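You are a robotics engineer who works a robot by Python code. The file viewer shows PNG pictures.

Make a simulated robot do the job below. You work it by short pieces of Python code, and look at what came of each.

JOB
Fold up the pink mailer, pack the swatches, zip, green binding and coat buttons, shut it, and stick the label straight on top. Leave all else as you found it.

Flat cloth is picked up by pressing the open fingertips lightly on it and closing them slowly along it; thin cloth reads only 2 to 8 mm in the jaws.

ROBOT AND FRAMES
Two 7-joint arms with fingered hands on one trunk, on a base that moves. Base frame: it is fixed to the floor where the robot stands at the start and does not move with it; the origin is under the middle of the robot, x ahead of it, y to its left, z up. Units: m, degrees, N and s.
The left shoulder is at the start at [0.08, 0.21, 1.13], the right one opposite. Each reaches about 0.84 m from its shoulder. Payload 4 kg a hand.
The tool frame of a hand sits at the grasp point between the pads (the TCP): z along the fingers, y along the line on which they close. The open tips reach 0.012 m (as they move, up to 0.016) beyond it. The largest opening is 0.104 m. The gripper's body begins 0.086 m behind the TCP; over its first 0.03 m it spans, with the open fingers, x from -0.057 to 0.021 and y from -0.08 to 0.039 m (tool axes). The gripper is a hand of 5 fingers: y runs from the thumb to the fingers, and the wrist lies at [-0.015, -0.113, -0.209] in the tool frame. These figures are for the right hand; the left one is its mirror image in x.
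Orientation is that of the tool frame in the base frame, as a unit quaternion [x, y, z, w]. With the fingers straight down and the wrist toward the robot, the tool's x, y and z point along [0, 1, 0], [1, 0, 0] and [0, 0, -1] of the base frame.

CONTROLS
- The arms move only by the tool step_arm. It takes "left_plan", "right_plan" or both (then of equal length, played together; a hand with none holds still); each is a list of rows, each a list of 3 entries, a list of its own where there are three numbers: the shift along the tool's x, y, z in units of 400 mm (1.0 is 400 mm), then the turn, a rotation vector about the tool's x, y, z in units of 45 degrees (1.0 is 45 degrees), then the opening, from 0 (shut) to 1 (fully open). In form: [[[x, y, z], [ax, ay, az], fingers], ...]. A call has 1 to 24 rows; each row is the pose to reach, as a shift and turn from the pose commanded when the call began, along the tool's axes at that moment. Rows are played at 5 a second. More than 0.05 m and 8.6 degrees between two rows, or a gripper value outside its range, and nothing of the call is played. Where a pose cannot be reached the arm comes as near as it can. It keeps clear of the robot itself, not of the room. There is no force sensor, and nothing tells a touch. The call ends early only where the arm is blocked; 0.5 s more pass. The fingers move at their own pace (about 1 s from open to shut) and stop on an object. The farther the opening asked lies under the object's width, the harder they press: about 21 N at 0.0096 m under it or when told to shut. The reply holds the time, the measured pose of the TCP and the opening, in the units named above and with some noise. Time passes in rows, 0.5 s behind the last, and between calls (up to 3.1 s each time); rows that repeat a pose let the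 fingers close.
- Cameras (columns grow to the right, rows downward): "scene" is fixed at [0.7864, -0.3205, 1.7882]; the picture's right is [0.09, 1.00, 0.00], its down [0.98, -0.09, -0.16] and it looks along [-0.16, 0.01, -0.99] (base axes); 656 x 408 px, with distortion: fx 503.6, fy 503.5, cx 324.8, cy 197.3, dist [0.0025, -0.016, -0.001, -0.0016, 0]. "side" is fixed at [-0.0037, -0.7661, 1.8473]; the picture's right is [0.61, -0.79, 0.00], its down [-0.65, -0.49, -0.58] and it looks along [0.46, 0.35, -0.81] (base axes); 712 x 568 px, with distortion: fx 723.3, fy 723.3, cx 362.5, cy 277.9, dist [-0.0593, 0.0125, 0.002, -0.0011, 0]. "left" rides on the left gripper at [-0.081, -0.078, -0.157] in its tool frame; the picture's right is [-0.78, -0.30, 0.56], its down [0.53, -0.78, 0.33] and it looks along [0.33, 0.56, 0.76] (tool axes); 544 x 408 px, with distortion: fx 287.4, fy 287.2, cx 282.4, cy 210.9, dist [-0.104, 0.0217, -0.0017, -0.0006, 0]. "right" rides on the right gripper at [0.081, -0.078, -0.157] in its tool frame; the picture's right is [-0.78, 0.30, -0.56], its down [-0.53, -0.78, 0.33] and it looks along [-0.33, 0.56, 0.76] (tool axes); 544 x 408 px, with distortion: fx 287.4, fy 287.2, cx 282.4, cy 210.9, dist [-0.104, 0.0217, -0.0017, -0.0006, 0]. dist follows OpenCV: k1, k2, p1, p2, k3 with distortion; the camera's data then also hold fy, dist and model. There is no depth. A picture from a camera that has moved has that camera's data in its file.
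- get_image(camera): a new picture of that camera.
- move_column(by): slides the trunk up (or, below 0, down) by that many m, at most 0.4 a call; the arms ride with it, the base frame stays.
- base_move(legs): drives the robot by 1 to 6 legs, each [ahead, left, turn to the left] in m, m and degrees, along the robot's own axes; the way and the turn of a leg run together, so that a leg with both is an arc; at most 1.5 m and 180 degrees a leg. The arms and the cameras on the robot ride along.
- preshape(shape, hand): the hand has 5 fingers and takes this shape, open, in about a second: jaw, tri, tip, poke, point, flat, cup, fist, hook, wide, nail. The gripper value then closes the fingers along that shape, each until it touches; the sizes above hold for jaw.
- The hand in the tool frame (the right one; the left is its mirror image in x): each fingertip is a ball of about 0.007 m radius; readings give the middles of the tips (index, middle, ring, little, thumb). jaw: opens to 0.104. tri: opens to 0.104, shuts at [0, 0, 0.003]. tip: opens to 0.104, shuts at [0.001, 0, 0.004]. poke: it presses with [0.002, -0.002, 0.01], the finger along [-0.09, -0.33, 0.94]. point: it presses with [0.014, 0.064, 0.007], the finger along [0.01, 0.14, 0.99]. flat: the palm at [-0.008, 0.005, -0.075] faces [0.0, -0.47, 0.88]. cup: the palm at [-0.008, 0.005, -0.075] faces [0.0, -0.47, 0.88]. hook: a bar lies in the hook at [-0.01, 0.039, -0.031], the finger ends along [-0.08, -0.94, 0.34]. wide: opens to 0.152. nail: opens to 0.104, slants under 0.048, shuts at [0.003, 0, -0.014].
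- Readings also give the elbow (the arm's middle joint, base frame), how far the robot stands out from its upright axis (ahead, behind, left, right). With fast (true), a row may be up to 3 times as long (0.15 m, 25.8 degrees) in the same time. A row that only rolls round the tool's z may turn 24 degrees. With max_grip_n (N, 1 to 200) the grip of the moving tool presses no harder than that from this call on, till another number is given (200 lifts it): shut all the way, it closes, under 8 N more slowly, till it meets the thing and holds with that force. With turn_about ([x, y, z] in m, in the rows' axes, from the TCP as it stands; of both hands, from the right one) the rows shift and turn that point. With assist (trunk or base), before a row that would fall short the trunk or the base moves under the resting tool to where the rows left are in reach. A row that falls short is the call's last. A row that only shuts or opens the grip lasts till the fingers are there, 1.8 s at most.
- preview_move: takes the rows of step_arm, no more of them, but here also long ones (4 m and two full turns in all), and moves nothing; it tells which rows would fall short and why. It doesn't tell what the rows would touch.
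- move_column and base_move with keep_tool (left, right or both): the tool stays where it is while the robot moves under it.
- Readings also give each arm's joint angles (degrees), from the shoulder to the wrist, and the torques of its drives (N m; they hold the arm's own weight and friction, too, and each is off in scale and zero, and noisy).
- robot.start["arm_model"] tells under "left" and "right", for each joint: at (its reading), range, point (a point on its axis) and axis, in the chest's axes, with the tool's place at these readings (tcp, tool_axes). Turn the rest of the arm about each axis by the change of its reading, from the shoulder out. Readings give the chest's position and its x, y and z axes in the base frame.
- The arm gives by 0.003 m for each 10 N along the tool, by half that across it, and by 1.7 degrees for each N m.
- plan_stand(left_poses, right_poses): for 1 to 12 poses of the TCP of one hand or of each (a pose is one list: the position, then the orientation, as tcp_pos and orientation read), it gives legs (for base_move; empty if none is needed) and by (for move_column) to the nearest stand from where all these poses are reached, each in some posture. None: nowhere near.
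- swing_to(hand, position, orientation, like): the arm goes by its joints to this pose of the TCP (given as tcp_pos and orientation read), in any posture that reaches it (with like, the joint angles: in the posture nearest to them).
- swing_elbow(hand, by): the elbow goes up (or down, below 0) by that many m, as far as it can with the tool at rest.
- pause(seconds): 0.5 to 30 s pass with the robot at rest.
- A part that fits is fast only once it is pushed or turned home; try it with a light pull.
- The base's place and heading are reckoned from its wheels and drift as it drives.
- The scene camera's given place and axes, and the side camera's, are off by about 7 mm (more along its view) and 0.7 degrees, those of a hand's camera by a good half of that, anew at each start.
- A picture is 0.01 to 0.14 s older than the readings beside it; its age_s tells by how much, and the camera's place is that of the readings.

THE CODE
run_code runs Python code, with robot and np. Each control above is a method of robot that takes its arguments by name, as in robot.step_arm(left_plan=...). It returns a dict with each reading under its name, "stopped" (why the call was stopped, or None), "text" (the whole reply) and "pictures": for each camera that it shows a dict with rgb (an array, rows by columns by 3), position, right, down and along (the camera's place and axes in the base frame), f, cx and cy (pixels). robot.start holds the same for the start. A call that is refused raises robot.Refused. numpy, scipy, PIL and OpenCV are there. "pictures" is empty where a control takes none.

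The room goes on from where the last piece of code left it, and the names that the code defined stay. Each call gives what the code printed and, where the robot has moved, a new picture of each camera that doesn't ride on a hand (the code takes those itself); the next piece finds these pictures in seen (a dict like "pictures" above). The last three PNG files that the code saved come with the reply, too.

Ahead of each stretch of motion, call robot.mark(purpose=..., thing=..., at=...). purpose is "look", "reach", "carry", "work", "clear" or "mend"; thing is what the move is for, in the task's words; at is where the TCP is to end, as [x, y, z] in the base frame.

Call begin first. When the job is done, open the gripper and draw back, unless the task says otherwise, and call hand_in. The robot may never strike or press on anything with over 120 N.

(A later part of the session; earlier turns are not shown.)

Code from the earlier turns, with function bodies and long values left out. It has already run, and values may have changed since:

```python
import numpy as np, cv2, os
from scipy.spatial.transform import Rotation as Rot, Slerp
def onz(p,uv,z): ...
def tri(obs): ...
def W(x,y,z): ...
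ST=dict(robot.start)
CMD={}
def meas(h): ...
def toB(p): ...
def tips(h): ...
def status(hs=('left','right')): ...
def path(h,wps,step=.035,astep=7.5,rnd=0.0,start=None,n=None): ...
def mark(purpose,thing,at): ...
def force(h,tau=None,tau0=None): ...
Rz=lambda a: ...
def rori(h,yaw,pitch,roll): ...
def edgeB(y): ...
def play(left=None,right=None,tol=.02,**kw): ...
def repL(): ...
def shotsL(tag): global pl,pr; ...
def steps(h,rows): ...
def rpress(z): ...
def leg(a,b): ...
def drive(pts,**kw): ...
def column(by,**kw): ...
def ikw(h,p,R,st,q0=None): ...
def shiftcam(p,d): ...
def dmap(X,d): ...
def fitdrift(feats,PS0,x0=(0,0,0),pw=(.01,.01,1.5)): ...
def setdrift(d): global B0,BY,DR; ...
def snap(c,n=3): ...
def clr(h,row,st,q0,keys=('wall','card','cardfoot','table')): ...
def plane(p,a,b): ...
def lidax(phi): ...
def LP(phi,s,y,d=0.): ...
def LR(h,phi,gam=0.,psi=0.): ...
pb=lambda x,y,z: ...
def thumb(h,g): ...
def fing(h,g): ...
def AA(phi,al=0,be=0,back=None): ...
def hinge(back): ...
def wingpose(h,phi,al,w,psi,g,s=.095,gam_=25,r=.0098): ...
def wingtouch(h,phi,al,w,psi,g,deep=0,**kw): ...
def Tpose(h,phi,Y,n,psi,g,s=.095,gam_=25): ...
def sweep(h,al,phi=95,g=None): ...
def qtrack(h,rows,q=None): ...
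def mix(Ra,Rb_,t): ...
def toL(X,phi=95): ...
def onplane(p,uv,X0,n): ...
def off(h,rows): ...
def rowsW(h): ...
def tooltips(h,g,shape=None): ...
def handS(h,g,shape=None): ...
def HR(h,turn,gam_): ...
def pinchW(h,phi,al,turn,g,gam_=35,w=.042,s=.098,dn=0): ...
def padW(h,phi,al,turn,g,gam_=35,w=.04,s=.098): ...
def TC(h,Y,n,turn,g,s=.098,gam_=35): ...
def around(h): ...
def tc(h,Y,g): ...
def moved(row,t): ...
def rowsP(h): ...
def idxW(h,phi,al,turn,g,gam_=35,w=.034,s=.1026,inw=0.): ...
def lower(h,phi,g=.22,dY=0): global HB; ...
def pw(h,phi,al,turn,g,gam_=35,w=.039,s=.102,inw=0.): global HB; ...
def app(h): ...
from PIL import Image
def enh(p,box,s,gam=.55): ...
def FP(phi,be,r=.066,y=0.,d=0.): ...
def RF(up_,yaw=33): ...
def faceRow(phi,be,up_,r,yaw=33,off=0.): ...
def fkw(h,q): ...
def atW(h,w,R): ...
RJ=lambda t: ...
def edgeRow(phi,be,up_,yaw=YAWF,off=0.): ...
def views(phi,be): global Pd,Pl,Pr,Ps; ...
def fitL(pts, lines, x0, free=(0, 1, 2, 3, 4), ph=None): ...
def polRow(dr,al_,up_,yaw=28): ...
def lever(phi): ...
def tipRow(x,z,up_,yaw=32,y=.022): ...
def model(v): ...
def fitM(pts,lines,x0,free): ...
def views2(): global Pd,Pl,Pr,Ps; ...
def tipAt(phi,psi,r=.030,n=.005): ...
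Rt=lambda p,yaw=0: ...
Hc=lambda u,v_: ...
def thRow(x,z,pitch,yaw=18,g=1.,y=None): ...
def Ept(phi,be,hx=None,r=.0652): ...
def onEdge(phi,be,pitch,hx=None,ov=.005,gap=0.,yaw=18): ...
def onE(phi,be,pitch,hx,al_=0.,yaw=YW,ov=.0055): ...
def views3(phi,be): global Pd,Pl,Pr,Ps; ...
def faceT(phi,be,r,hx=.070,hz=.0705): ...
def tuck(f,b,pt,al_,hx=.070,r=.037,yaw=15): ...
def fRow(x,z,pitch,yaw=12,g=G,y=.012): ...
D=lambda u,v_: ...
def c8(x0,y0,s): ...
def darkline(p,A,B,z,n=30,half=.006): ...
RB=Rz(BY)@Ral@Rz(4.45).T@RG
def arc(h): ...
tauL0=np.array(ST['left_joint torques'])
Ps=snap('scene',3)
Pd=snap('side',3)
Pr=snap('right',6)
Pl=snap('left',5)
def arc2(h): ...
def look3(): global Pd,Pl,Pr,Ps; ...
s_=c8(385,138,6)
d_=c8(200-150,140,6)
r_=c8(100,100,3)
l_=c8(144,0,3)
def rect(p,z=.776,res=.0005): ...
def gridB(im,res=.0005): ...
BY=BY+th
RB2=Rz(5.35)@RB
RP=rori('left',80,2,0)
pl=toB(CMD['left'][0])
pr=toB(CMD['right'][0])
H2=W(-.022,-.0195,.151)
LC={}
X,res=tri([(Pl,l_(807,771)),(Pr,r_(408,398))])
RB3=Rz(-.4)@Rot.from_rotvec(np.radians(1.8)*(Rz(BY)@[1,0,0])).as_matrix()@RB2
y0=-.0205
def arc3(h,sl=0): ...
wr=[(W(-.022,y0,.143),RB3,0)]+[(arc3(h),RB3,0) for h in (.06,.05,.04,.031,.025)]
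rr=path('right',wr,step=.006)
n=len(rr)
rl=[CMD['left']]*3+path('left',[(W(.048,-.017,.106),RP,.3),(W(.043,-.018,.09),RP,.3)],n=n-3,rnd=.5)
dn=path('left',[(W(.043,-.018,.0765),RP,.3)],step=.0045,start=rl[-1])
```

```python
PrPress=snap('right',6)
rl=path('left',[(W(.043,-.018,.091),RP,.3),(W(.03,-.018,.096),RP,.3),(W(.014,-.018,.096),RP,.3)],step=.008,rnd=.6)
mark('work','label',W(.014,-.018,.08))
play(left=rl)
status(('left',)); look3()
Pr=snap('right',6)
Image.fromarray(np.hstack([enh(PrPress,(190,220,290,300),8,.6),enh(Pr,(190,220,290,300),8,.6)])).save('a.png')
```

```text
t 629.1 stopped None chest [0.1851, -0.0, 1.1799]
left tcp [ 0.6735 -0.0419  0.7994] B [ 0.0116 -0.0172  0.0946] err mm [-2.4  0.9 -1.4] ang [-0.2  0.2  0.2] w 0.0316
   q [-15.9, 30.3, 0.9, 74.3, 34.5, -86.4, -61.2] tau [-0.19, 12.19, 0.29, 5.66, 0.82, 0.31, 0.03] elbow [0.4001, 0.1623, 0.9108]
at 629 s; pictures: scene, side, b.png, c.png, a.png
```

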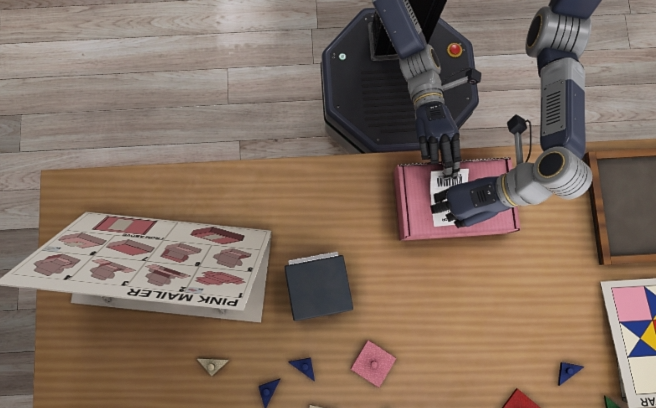

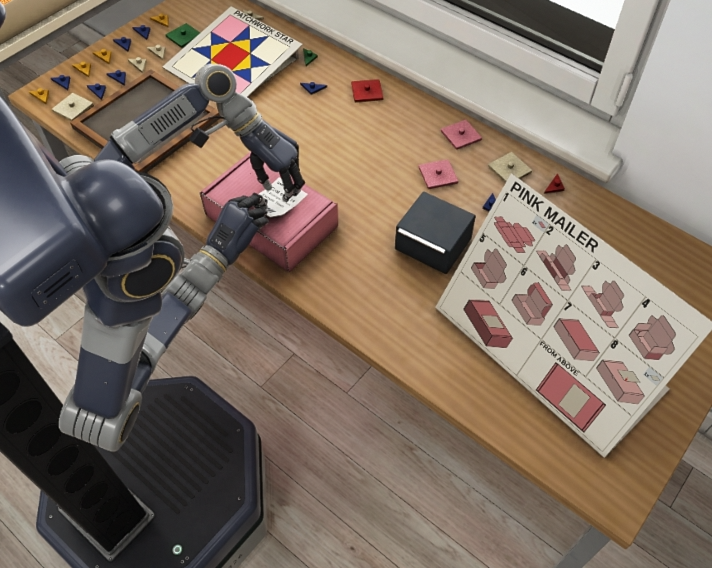

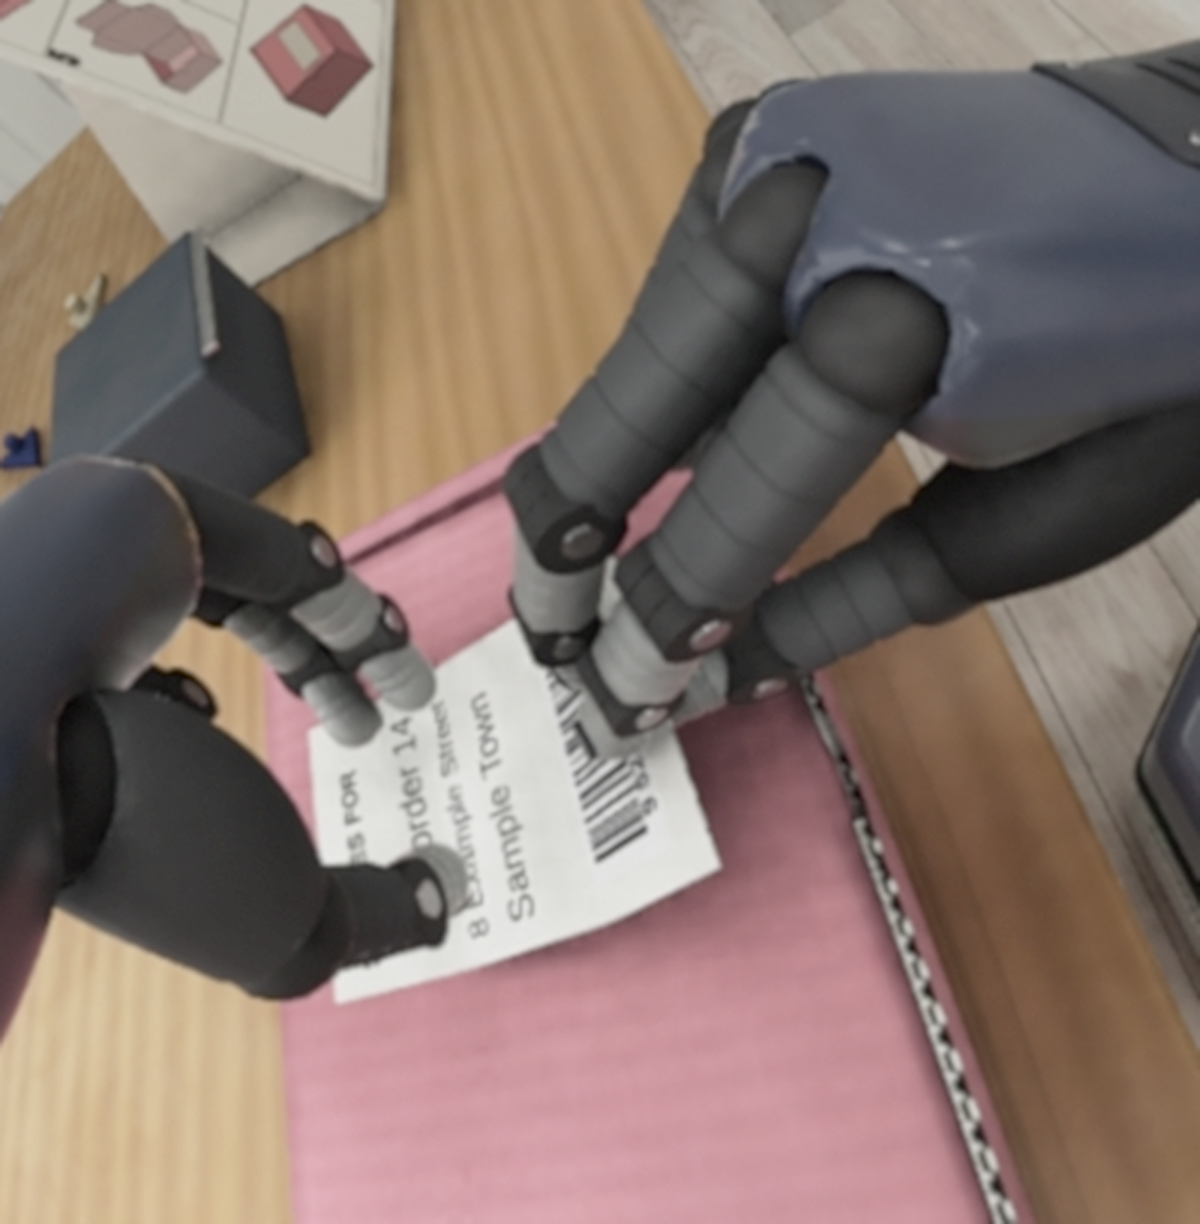

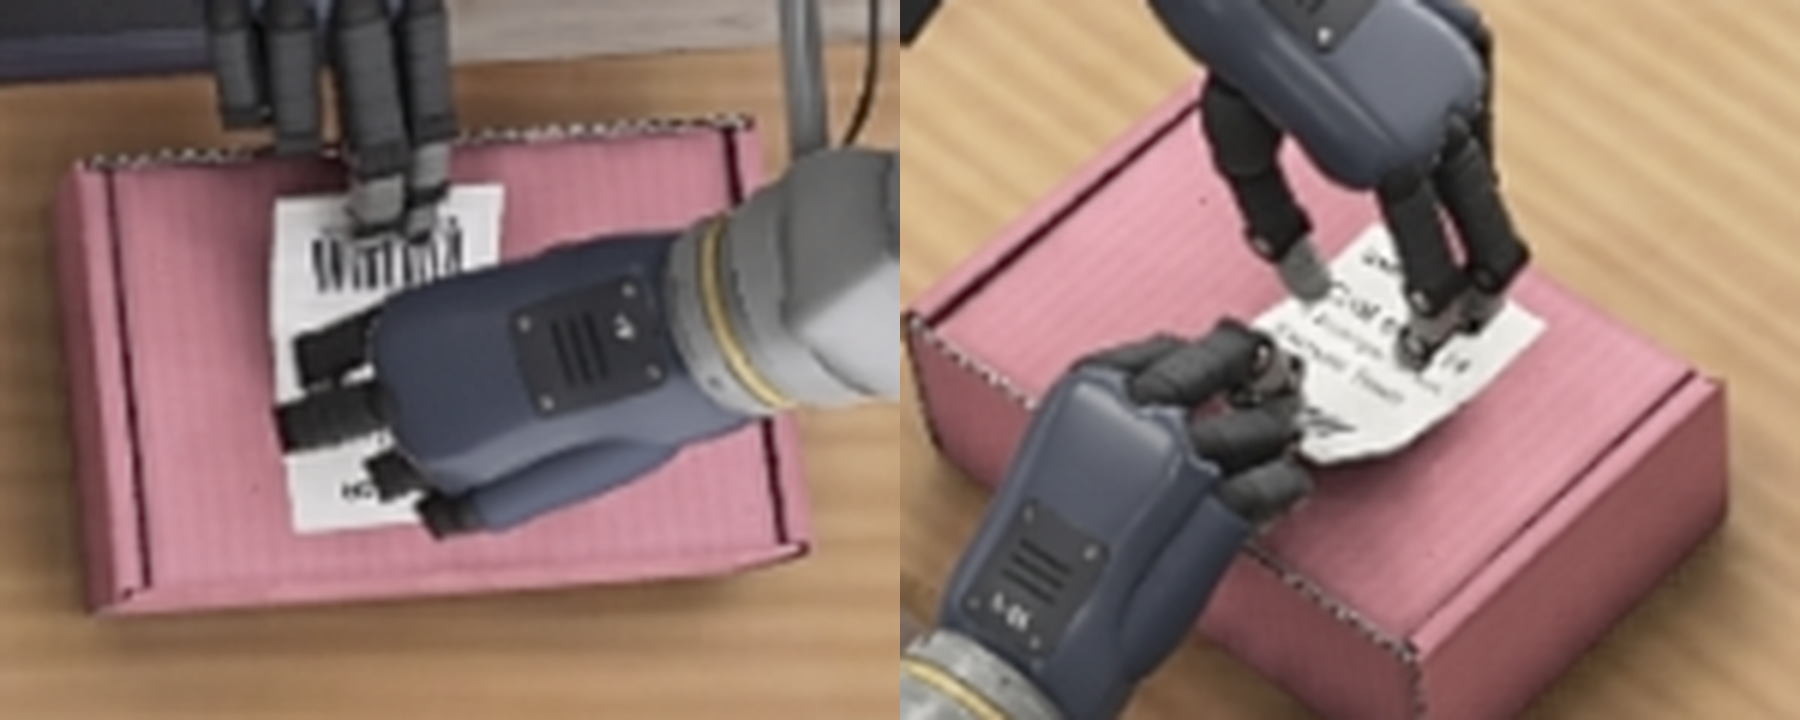

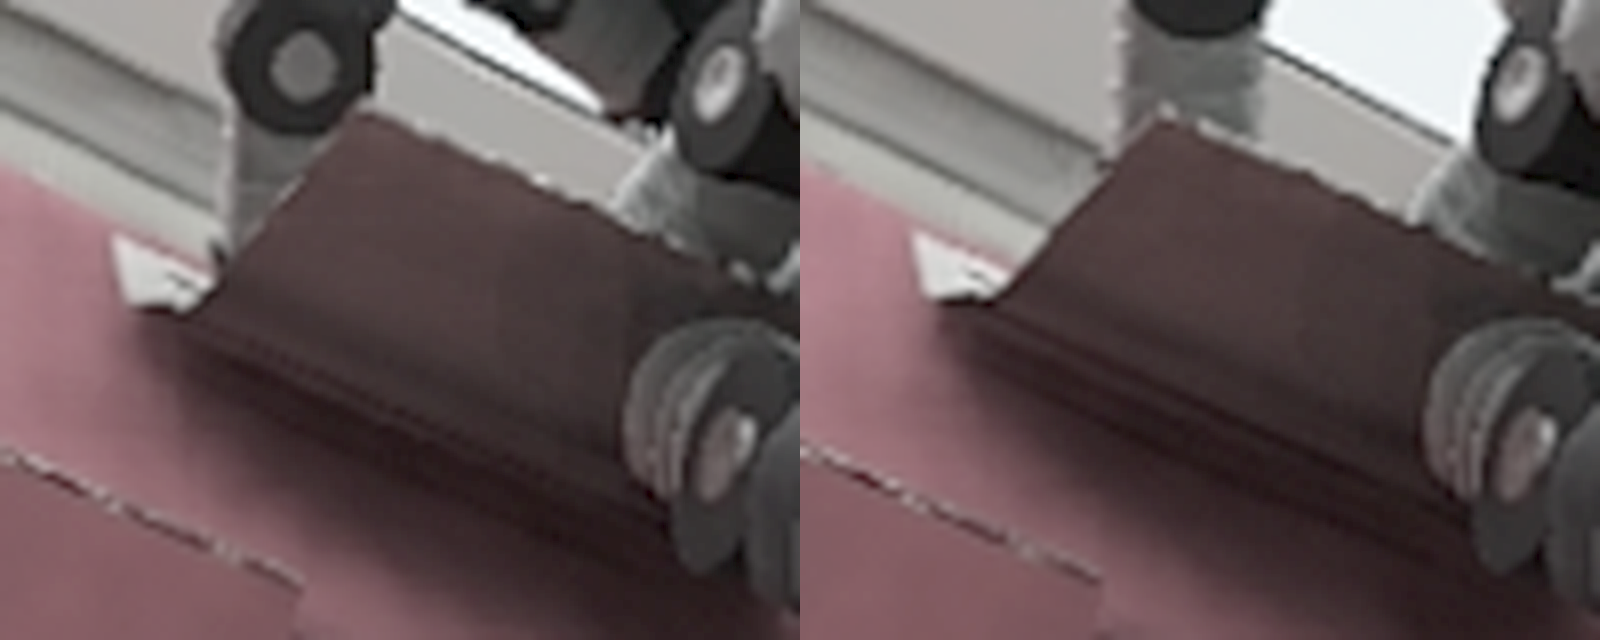

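```python
rl=path('left',[(W(.014,-.018,.0755),RP,.3)],step=.0045)
mark('work','label',rl[-1][0])
play(left=rl)
status(('left',)); print(force('left',tau0=tauL0))
mark('clear','label',CMD['right'][0])
t0=ST['t']
play(right=[[CMD['right'][0],CMD['right'][1],.12]],max_grip_n=200)
print(ST['t']-t0,ST['right_grip_width'],[toB(t) for t in tips('right')])
look3()
```

```text
t 630.3 stopped None chest [0.1847, 0.0003, 1.1801]
left tcp [ 0.6761 -0.0431  0.7856] B [ 0.0142 -0.0183  0.0808] err mm [ 0.2 -0.3  5.3] ang [-0.2  0.2  0.3] w 0.0321
   q [-15.9, 29.7, 0.8, 72.3, 34.5, -84.1, -62.6] tau [-0.51, 6.99, -0.56, 1.9, -0.37, 0.51, -0.21] elbow [0.3932, 0.1637, 0.9105]
[-2.554   2.0497 14.2313]
1.3000000000000682 0.0123 [array([-0.0391, -0.0124,  0.1023]), array([-0.0367, -0.029 ,  0.1028]), array([-0.1033, -0.0525,  0.1197]), array([-0.1068, -0.0646,  0.1194]), array([-0.0498, -0.0193,  0.0809])]
at 632 s; pictures: scene, side, a.png, b.png, c.png
```

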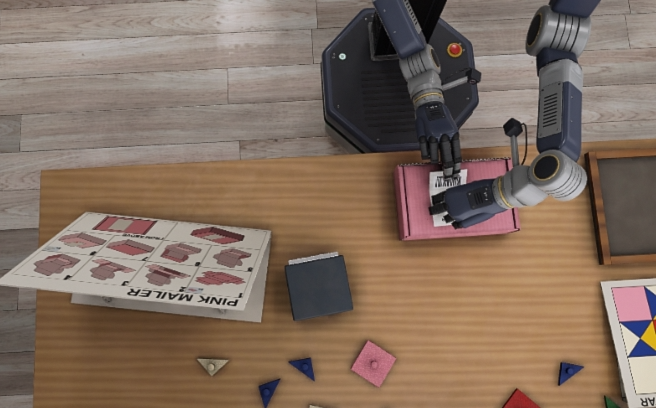

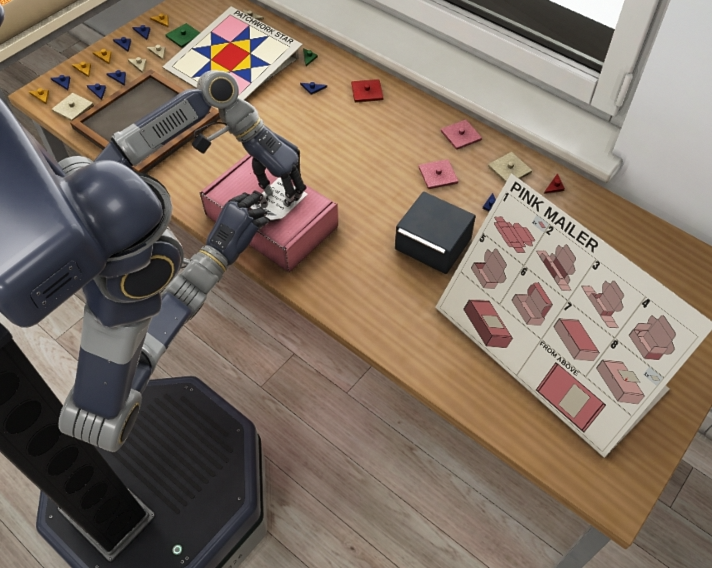

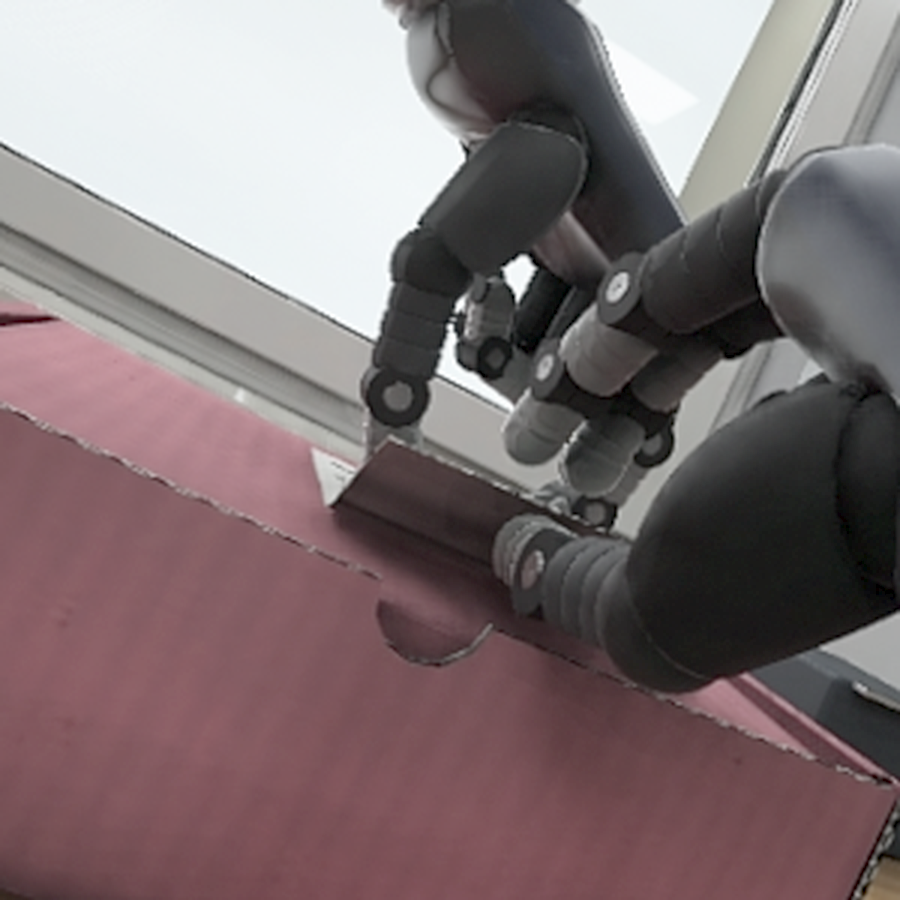

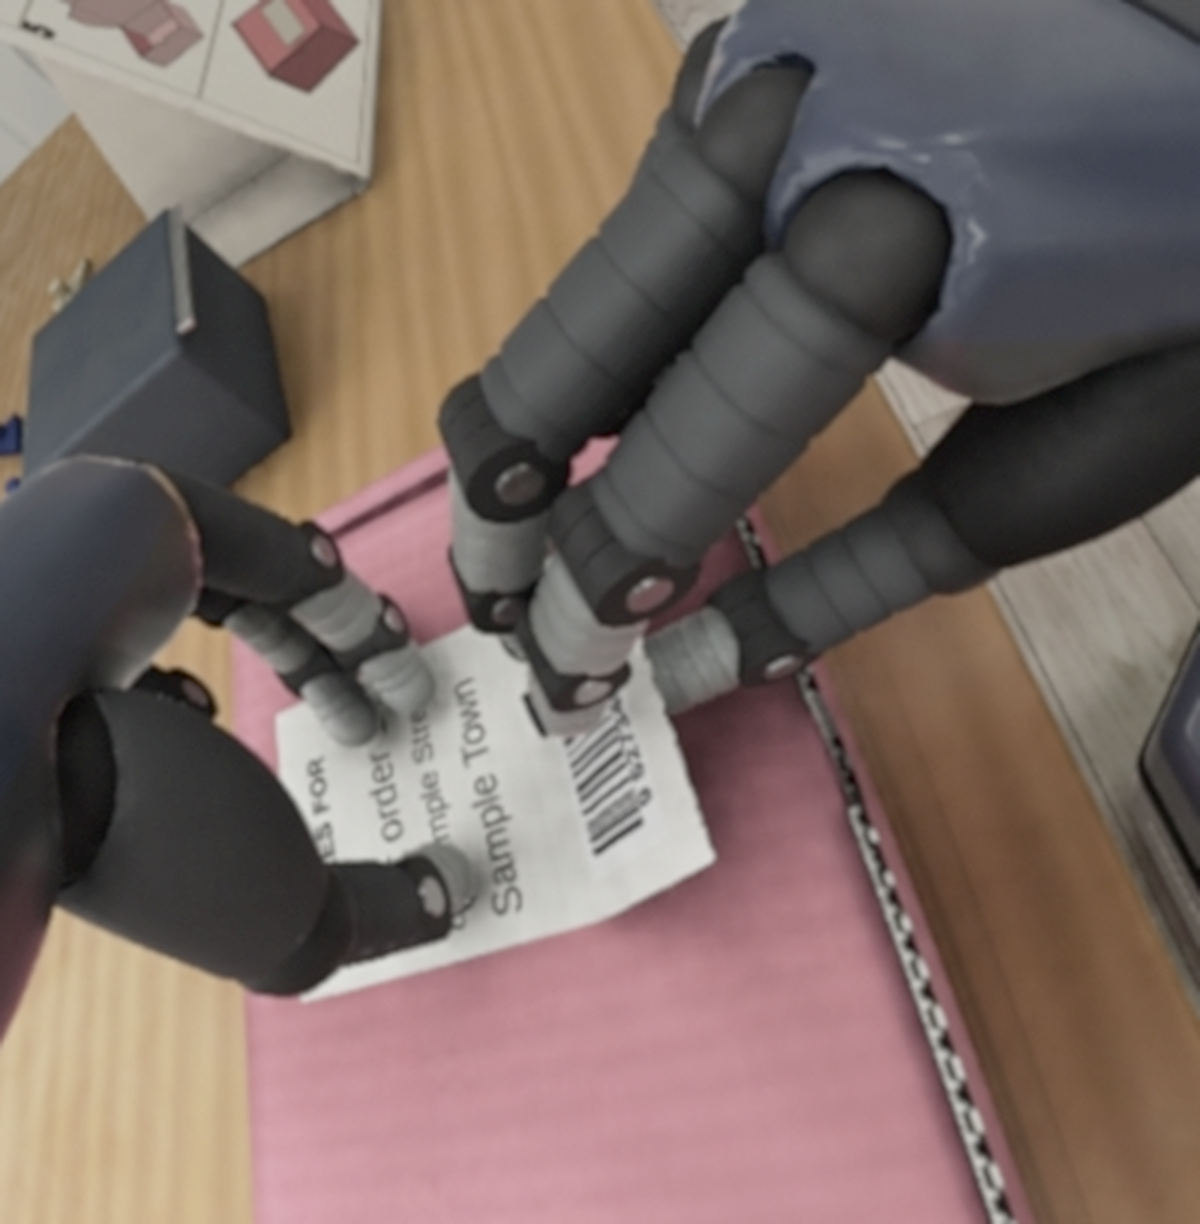

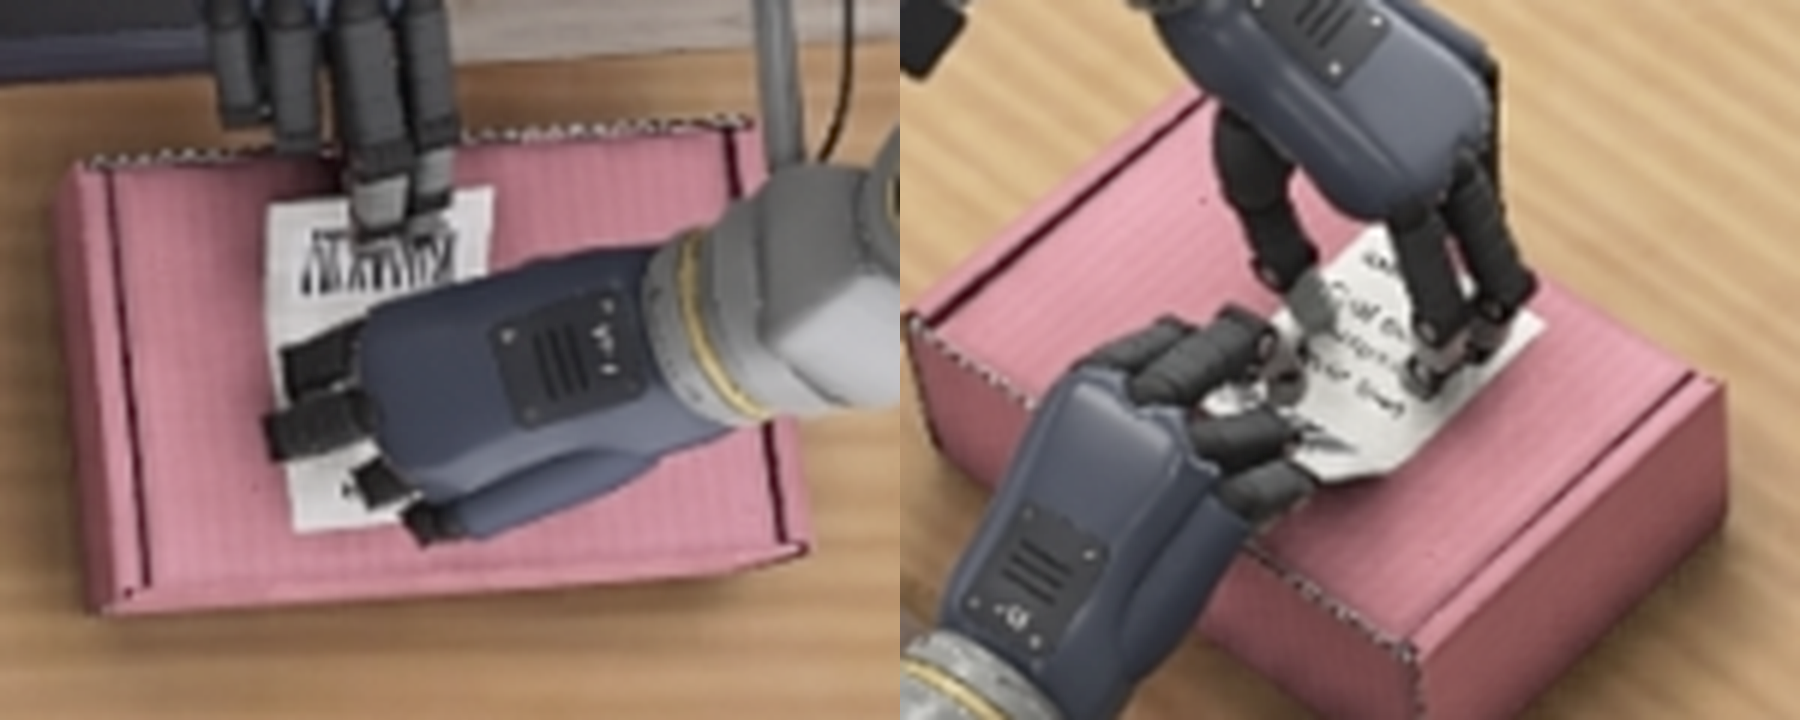

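```python
tauR0=np.array(ST['right_joint torques']); pr=toB(CMD['right'][0])
b=W(pr[0]-.012,pr[1],pr[2]+.001)
mark('clear','label',b)
play(right=path('right',[(b,None,.12)],step=.004))
status(); print(force('right',tau0=tauR0),force('left',tau0=tauL0)); look3()
```

```text
t 632.9 stopped None chest [0.1854, -0.0006, 1.1803]
left tcp [ 0.6757 -0.0436  0.7852] B [ 0.0138 -0.0188  0.0804] err mm [-0.2 -0.8  4.9] ang [0.2 0.4 0.3] w 0.0318
   q [-16.0, 29.7, 0.7, 72.2, 34.3, -84.1, -62.4] tau [0.09, 7.12, -0.01, 2.52, -0.28, 0.56, -0.25] elbow [0.3932, 0.1637, 0.9105]
right tcp [ 0.6078 -0.0441  0.8022] B [-0.054  -0.022   0.0974] err mm [ 2.6 -1.6  0.4] ang [ 0.   0.  -0.1] w 0.0114
   q [14.0, -23.7, -38.0, 80.7, 19.7, 45.7, -27.5] tau [-1.08, -1.01, -2.18, 6.95, -0.53, 1.28, 0.15] elbow [0.1231, -0.1855, 0.9104]
[ 3.7426  0.6453 -2.0617] [-1.9634  0.2274 12.5507]
at 633 s; pictures: scene, side, a.png, b.png, c.png
```

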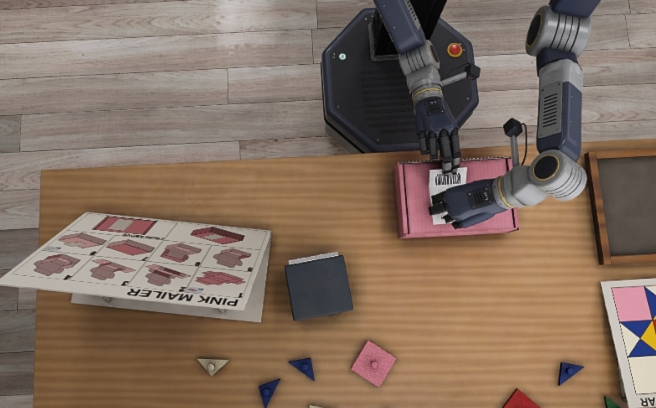

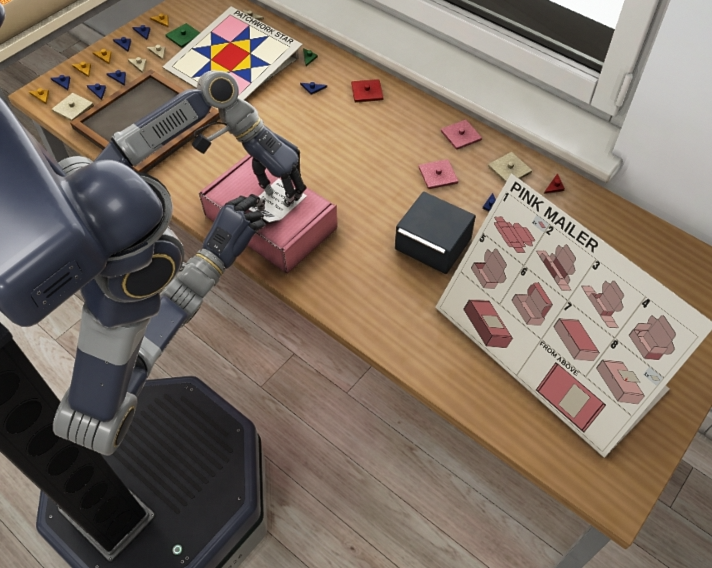

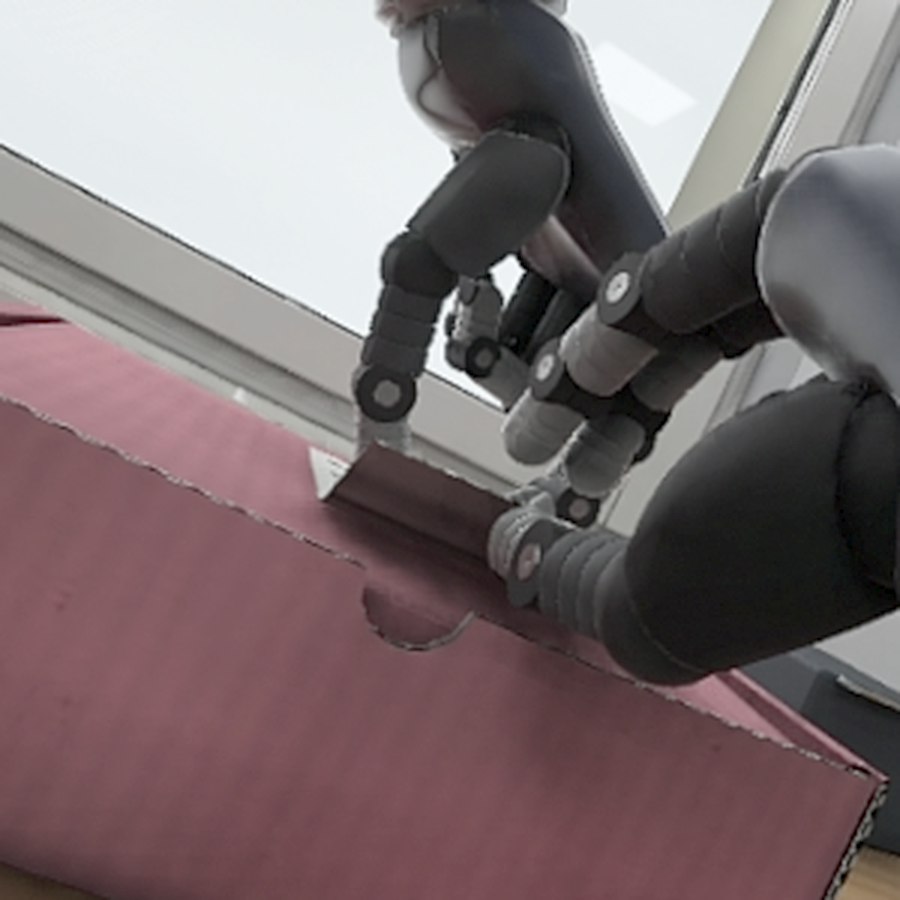

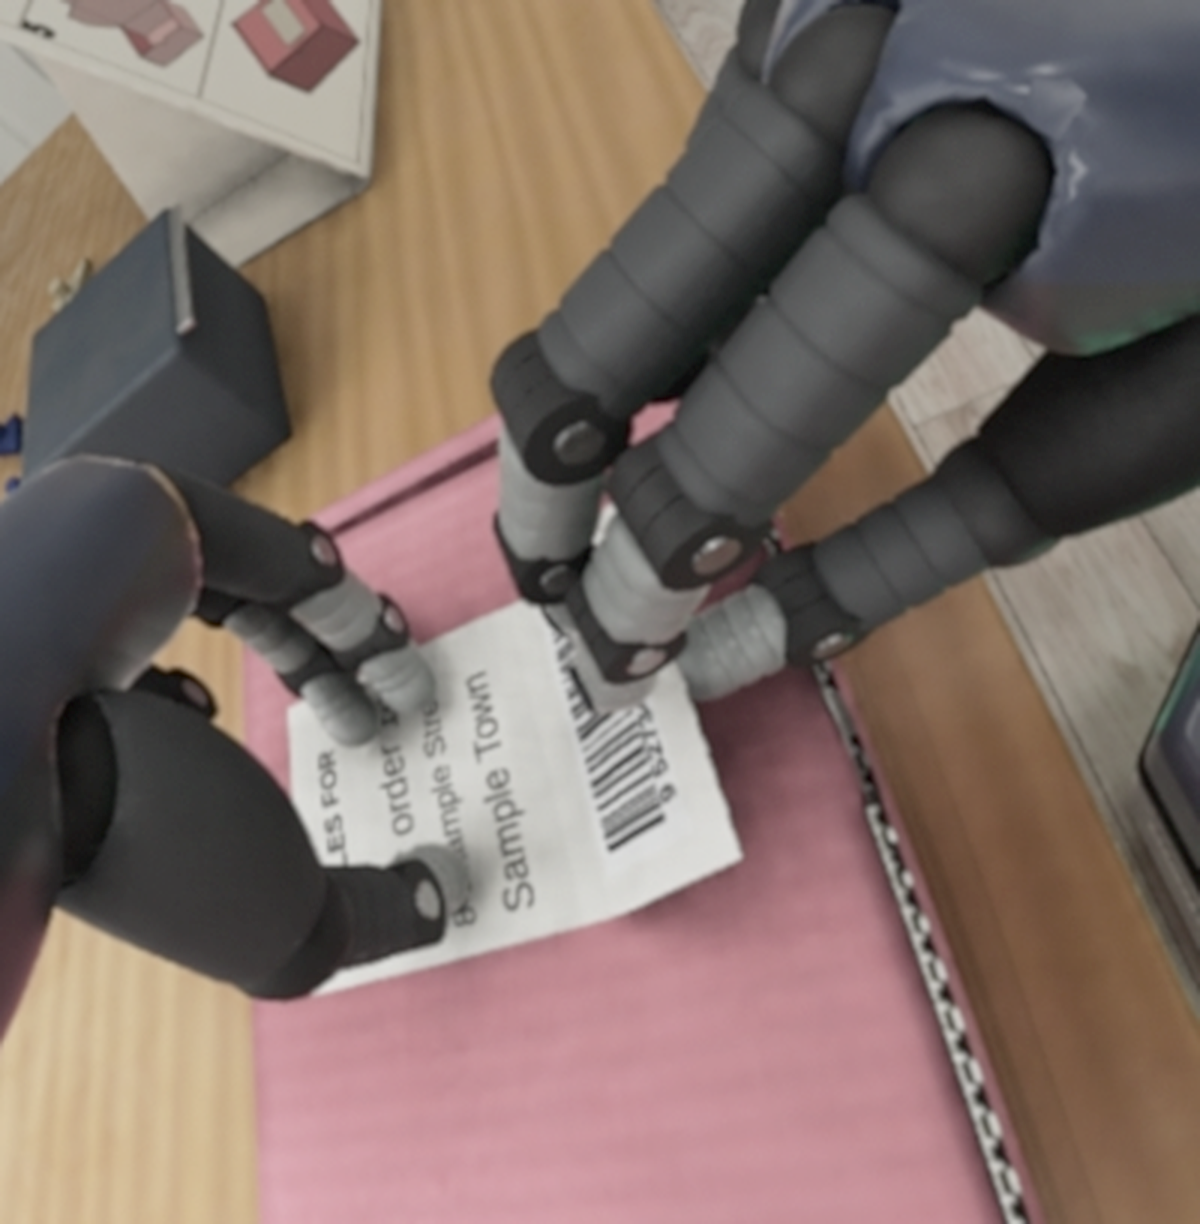

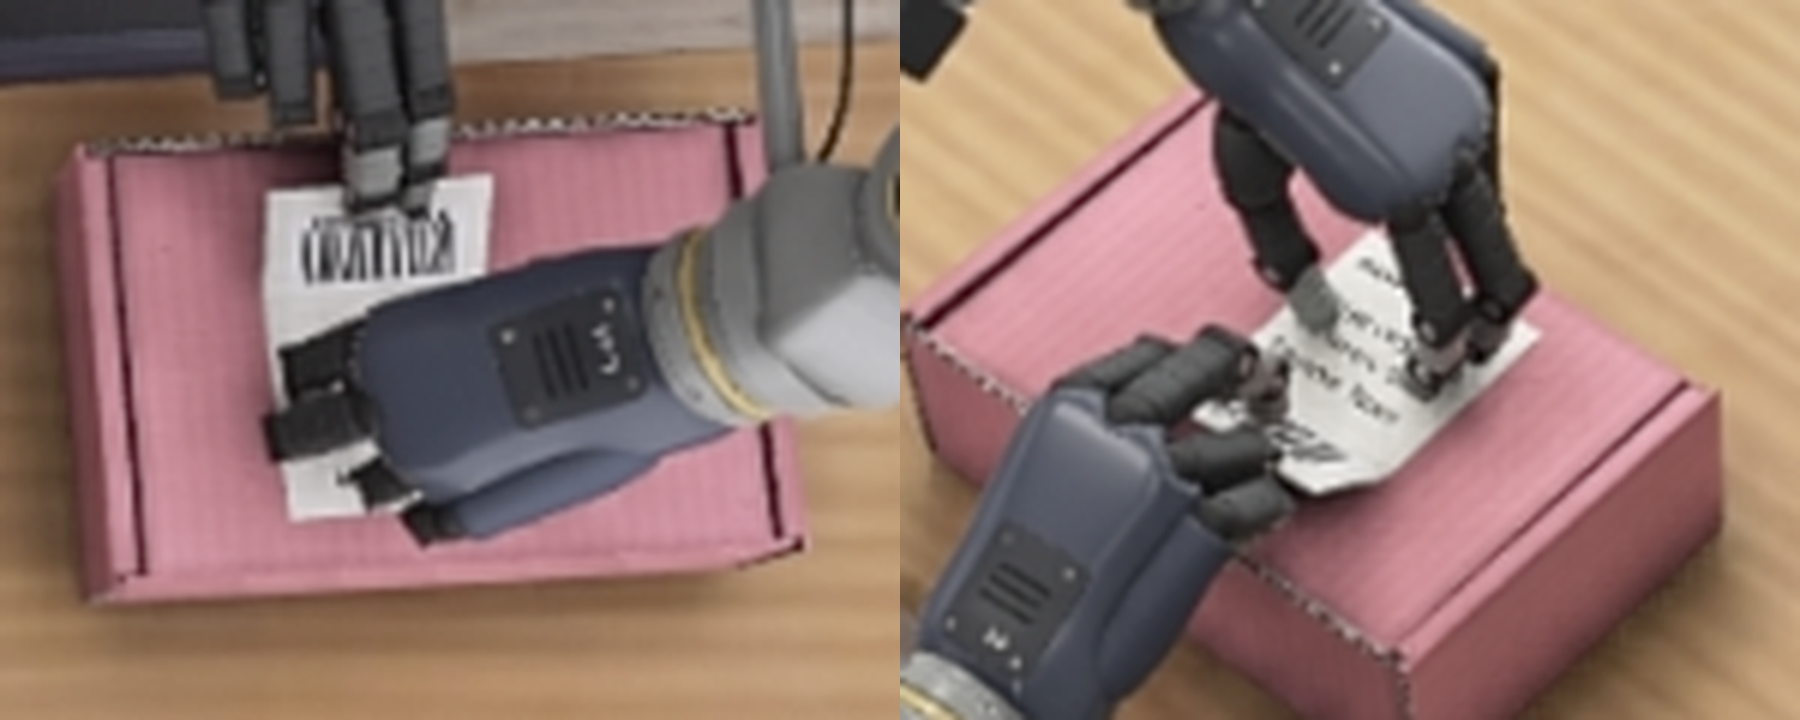

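```python
Pr=snap('right',8); Pl=snap('left',6)
Image.fromarray(enh(Pr,(195,235,305,315),10,.5)).save('a.png')
Image.fromarray(enh(Pl,(320,160,440,300),8,.9)).save('b.png')
s2=c8(385,138,6)
X,res=tri([(Ps,s_(493,174)),(Pl,l_(743,858)),(Pr,r_(368,442))]); print('FL',toB(X),res)
X,res=tri([(Ps,s_(493,174)),(Pr,r_(368,442))]); print('FL',toB(X),res)
X,res=tri([(Ps,s_(266,191)),(Pd,d_(1318,494))]); print('FR',toB(X),res)
X,res=tri([(Ps,s_(266,298)),(Pd,d_(1386,478))]); print('bend R',toB(X),res)
print([toB(t) for t in tips('right')]); print(np.round((tips('right')-meas('right')[0])@meas('right')[1],4))
```

```text
FL [-0.055   0.0189  0.0883] [array([0.1, 0.9]), array([ 3.8, -1. ]), array([ 0.5, -1.1])]
FL [-0.057   0.0192  0.0877] [array([ 0., -0.]), array([-0.,  0.])]
FR [-0.0553 -0.0589  0.0916] [array([-0.2,  0.1]), array([-0.3, -0.1])]
bend R [-0.0233 -0.0568  0.0681] [array([ 0.1, -0.1]), array([ 0., -0.])]
[array([-0.0488, -0.014 ,  0.1024]), array([-0.0463, -0.0306,  0.1029]), array([-0.1129, -0.0542,  0.1197]), array([-0.1164, -0.0664,  0.1194]), array([-0.0588, -0.0196,  0.0824])]
[[ 0.0079  0.0065  0.0034]
 [-0.0087  0.0086  0.0035]
 [-0.0253 -0.0049 -0.0659]
 [-0.0371 -0.0063 -0.0702]
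 [ 0.0017 -0.0157  0.0025]]
at 633 s; pictures: a.png, b.png
```

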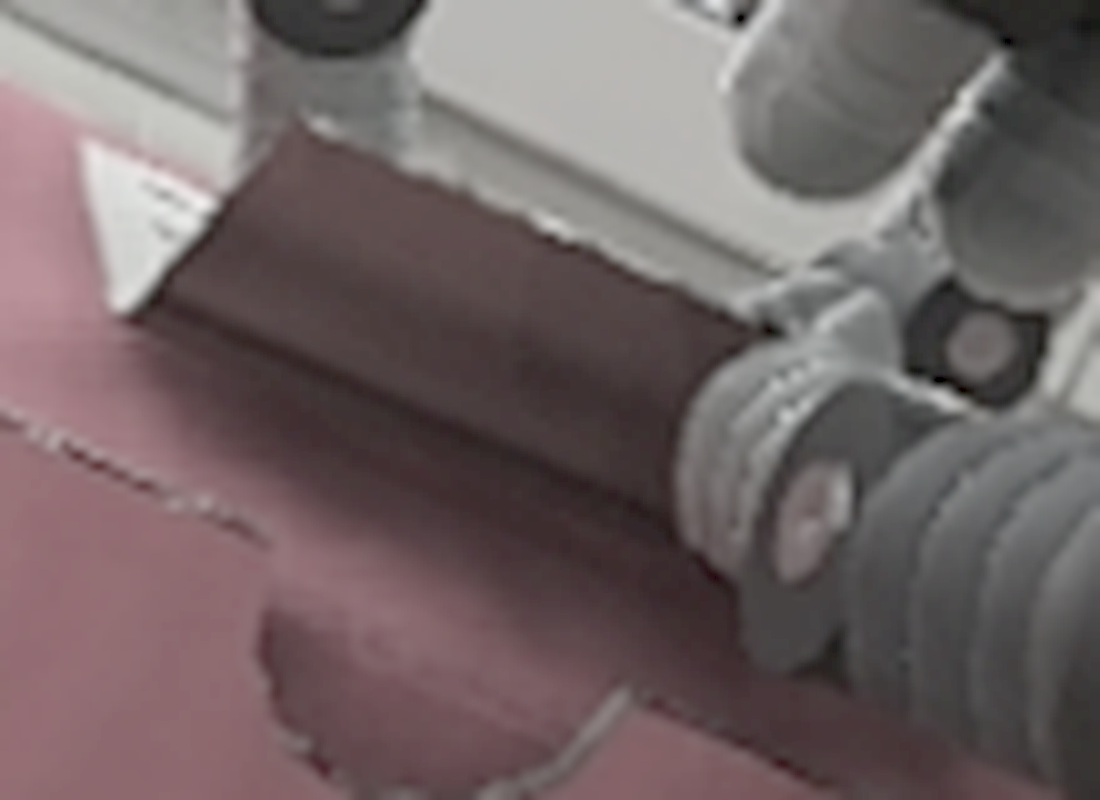

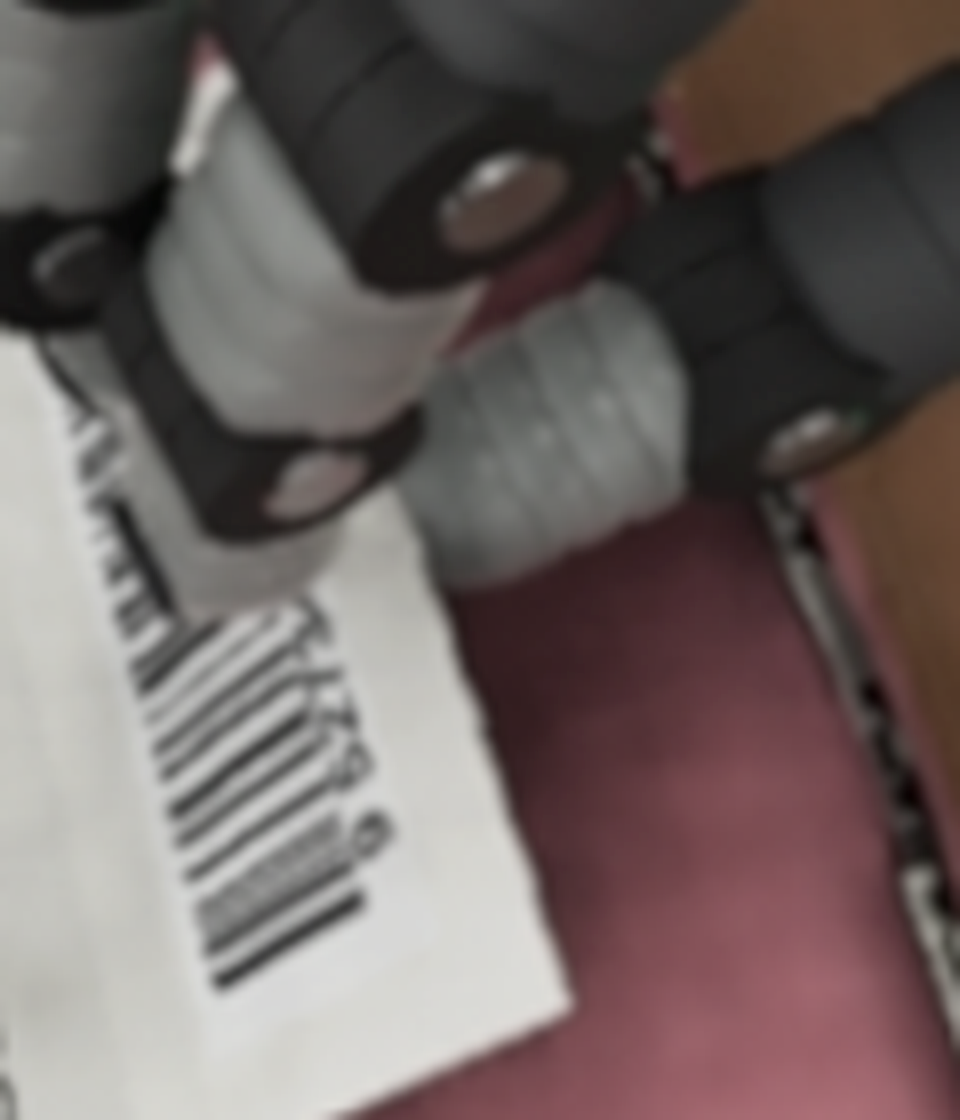

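```python
th=tips('right')[4]; p0,R0,_=CMD['right']; rows=[]
for u in np.linspace(0,1,6)[1:]:
    Q=Rot.from_rotvec(np.radians(14*u)*(Rz(BY)@[0,1,0])).as_matrix()
    rows.append([th+Q@(p0-th)+Rz(BY)@np.array([-.011*u,0,.001*u]),Q@R0,.12])
print(toB(rows[-1][0]),rows[-1][1][:,2],qtrack('right',rows)[-1])
rl=[[W(.014,-.018,.0745),RP,.3],[W(.014,-.018,.0735),RP,.3]]
mark('clear','label',rows[-1][0])
play(left=rl,right=rows)
status(); print(force('right',tau0=tauR0),force('left',tau0=tauL0)); print([toB(t) for t in tips('right')]); look3()
```

```text
[-0.0642 -0.0205  0.097 ] [ 0.7655  0.0811 -0.6383] [22, -33, -40, 95, 24, 24, -36]
t 634.4 stopped None chest [0.184, 0.001, 1.1802]
left tcp [ 0.6763 -0.0435  0.7855] B [ 0.0144 -0.0187  0.0807] err mm [ 0.4 -0.7  7.2] ang [0.2 0.2 0.4] w 0.0311
   q [-15.9, 29.9, 0.7, 71.9, 34.4, -84.0, -62.5] tau [0.05, 6.15, -0.16, 2.19, -0.48, 0.19, -0.17] elbow [0.3932, 0.1637, 0.9105]
right tcp [ 0.5975 -0.0408  0.8027] B [-0.0644 -0.0191  0.0979] err mm [-0.2  1.4  0.9] ang [-0.  -0.2 -0.1] w 0.0117
   q [21.7, -32.5, -39.9, 94.1, 24.1, 24.6, -36.7] tau [-0.31, -0.78, -2.48, 6.18, -0.23, 0.86, 0.09] elbow [0.0891, -0.1553, 0.9335]
[ 0.7629 -0.4394 -0.0714] [-0.4988 -0.5673 13.1629]
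[array([-0.0533, -0.0116,  0.106 ]), array([-0.0526, -0.0288,  0.1039]), array([-0.1102, -0.0499,  0.1258]), array([-0.1156, -0.0619,  0.1291]), array([-0.0708, -0.0174,  0.0848])]
at 634 s; pictures: scene, side, a.png, b.png, c.png
```

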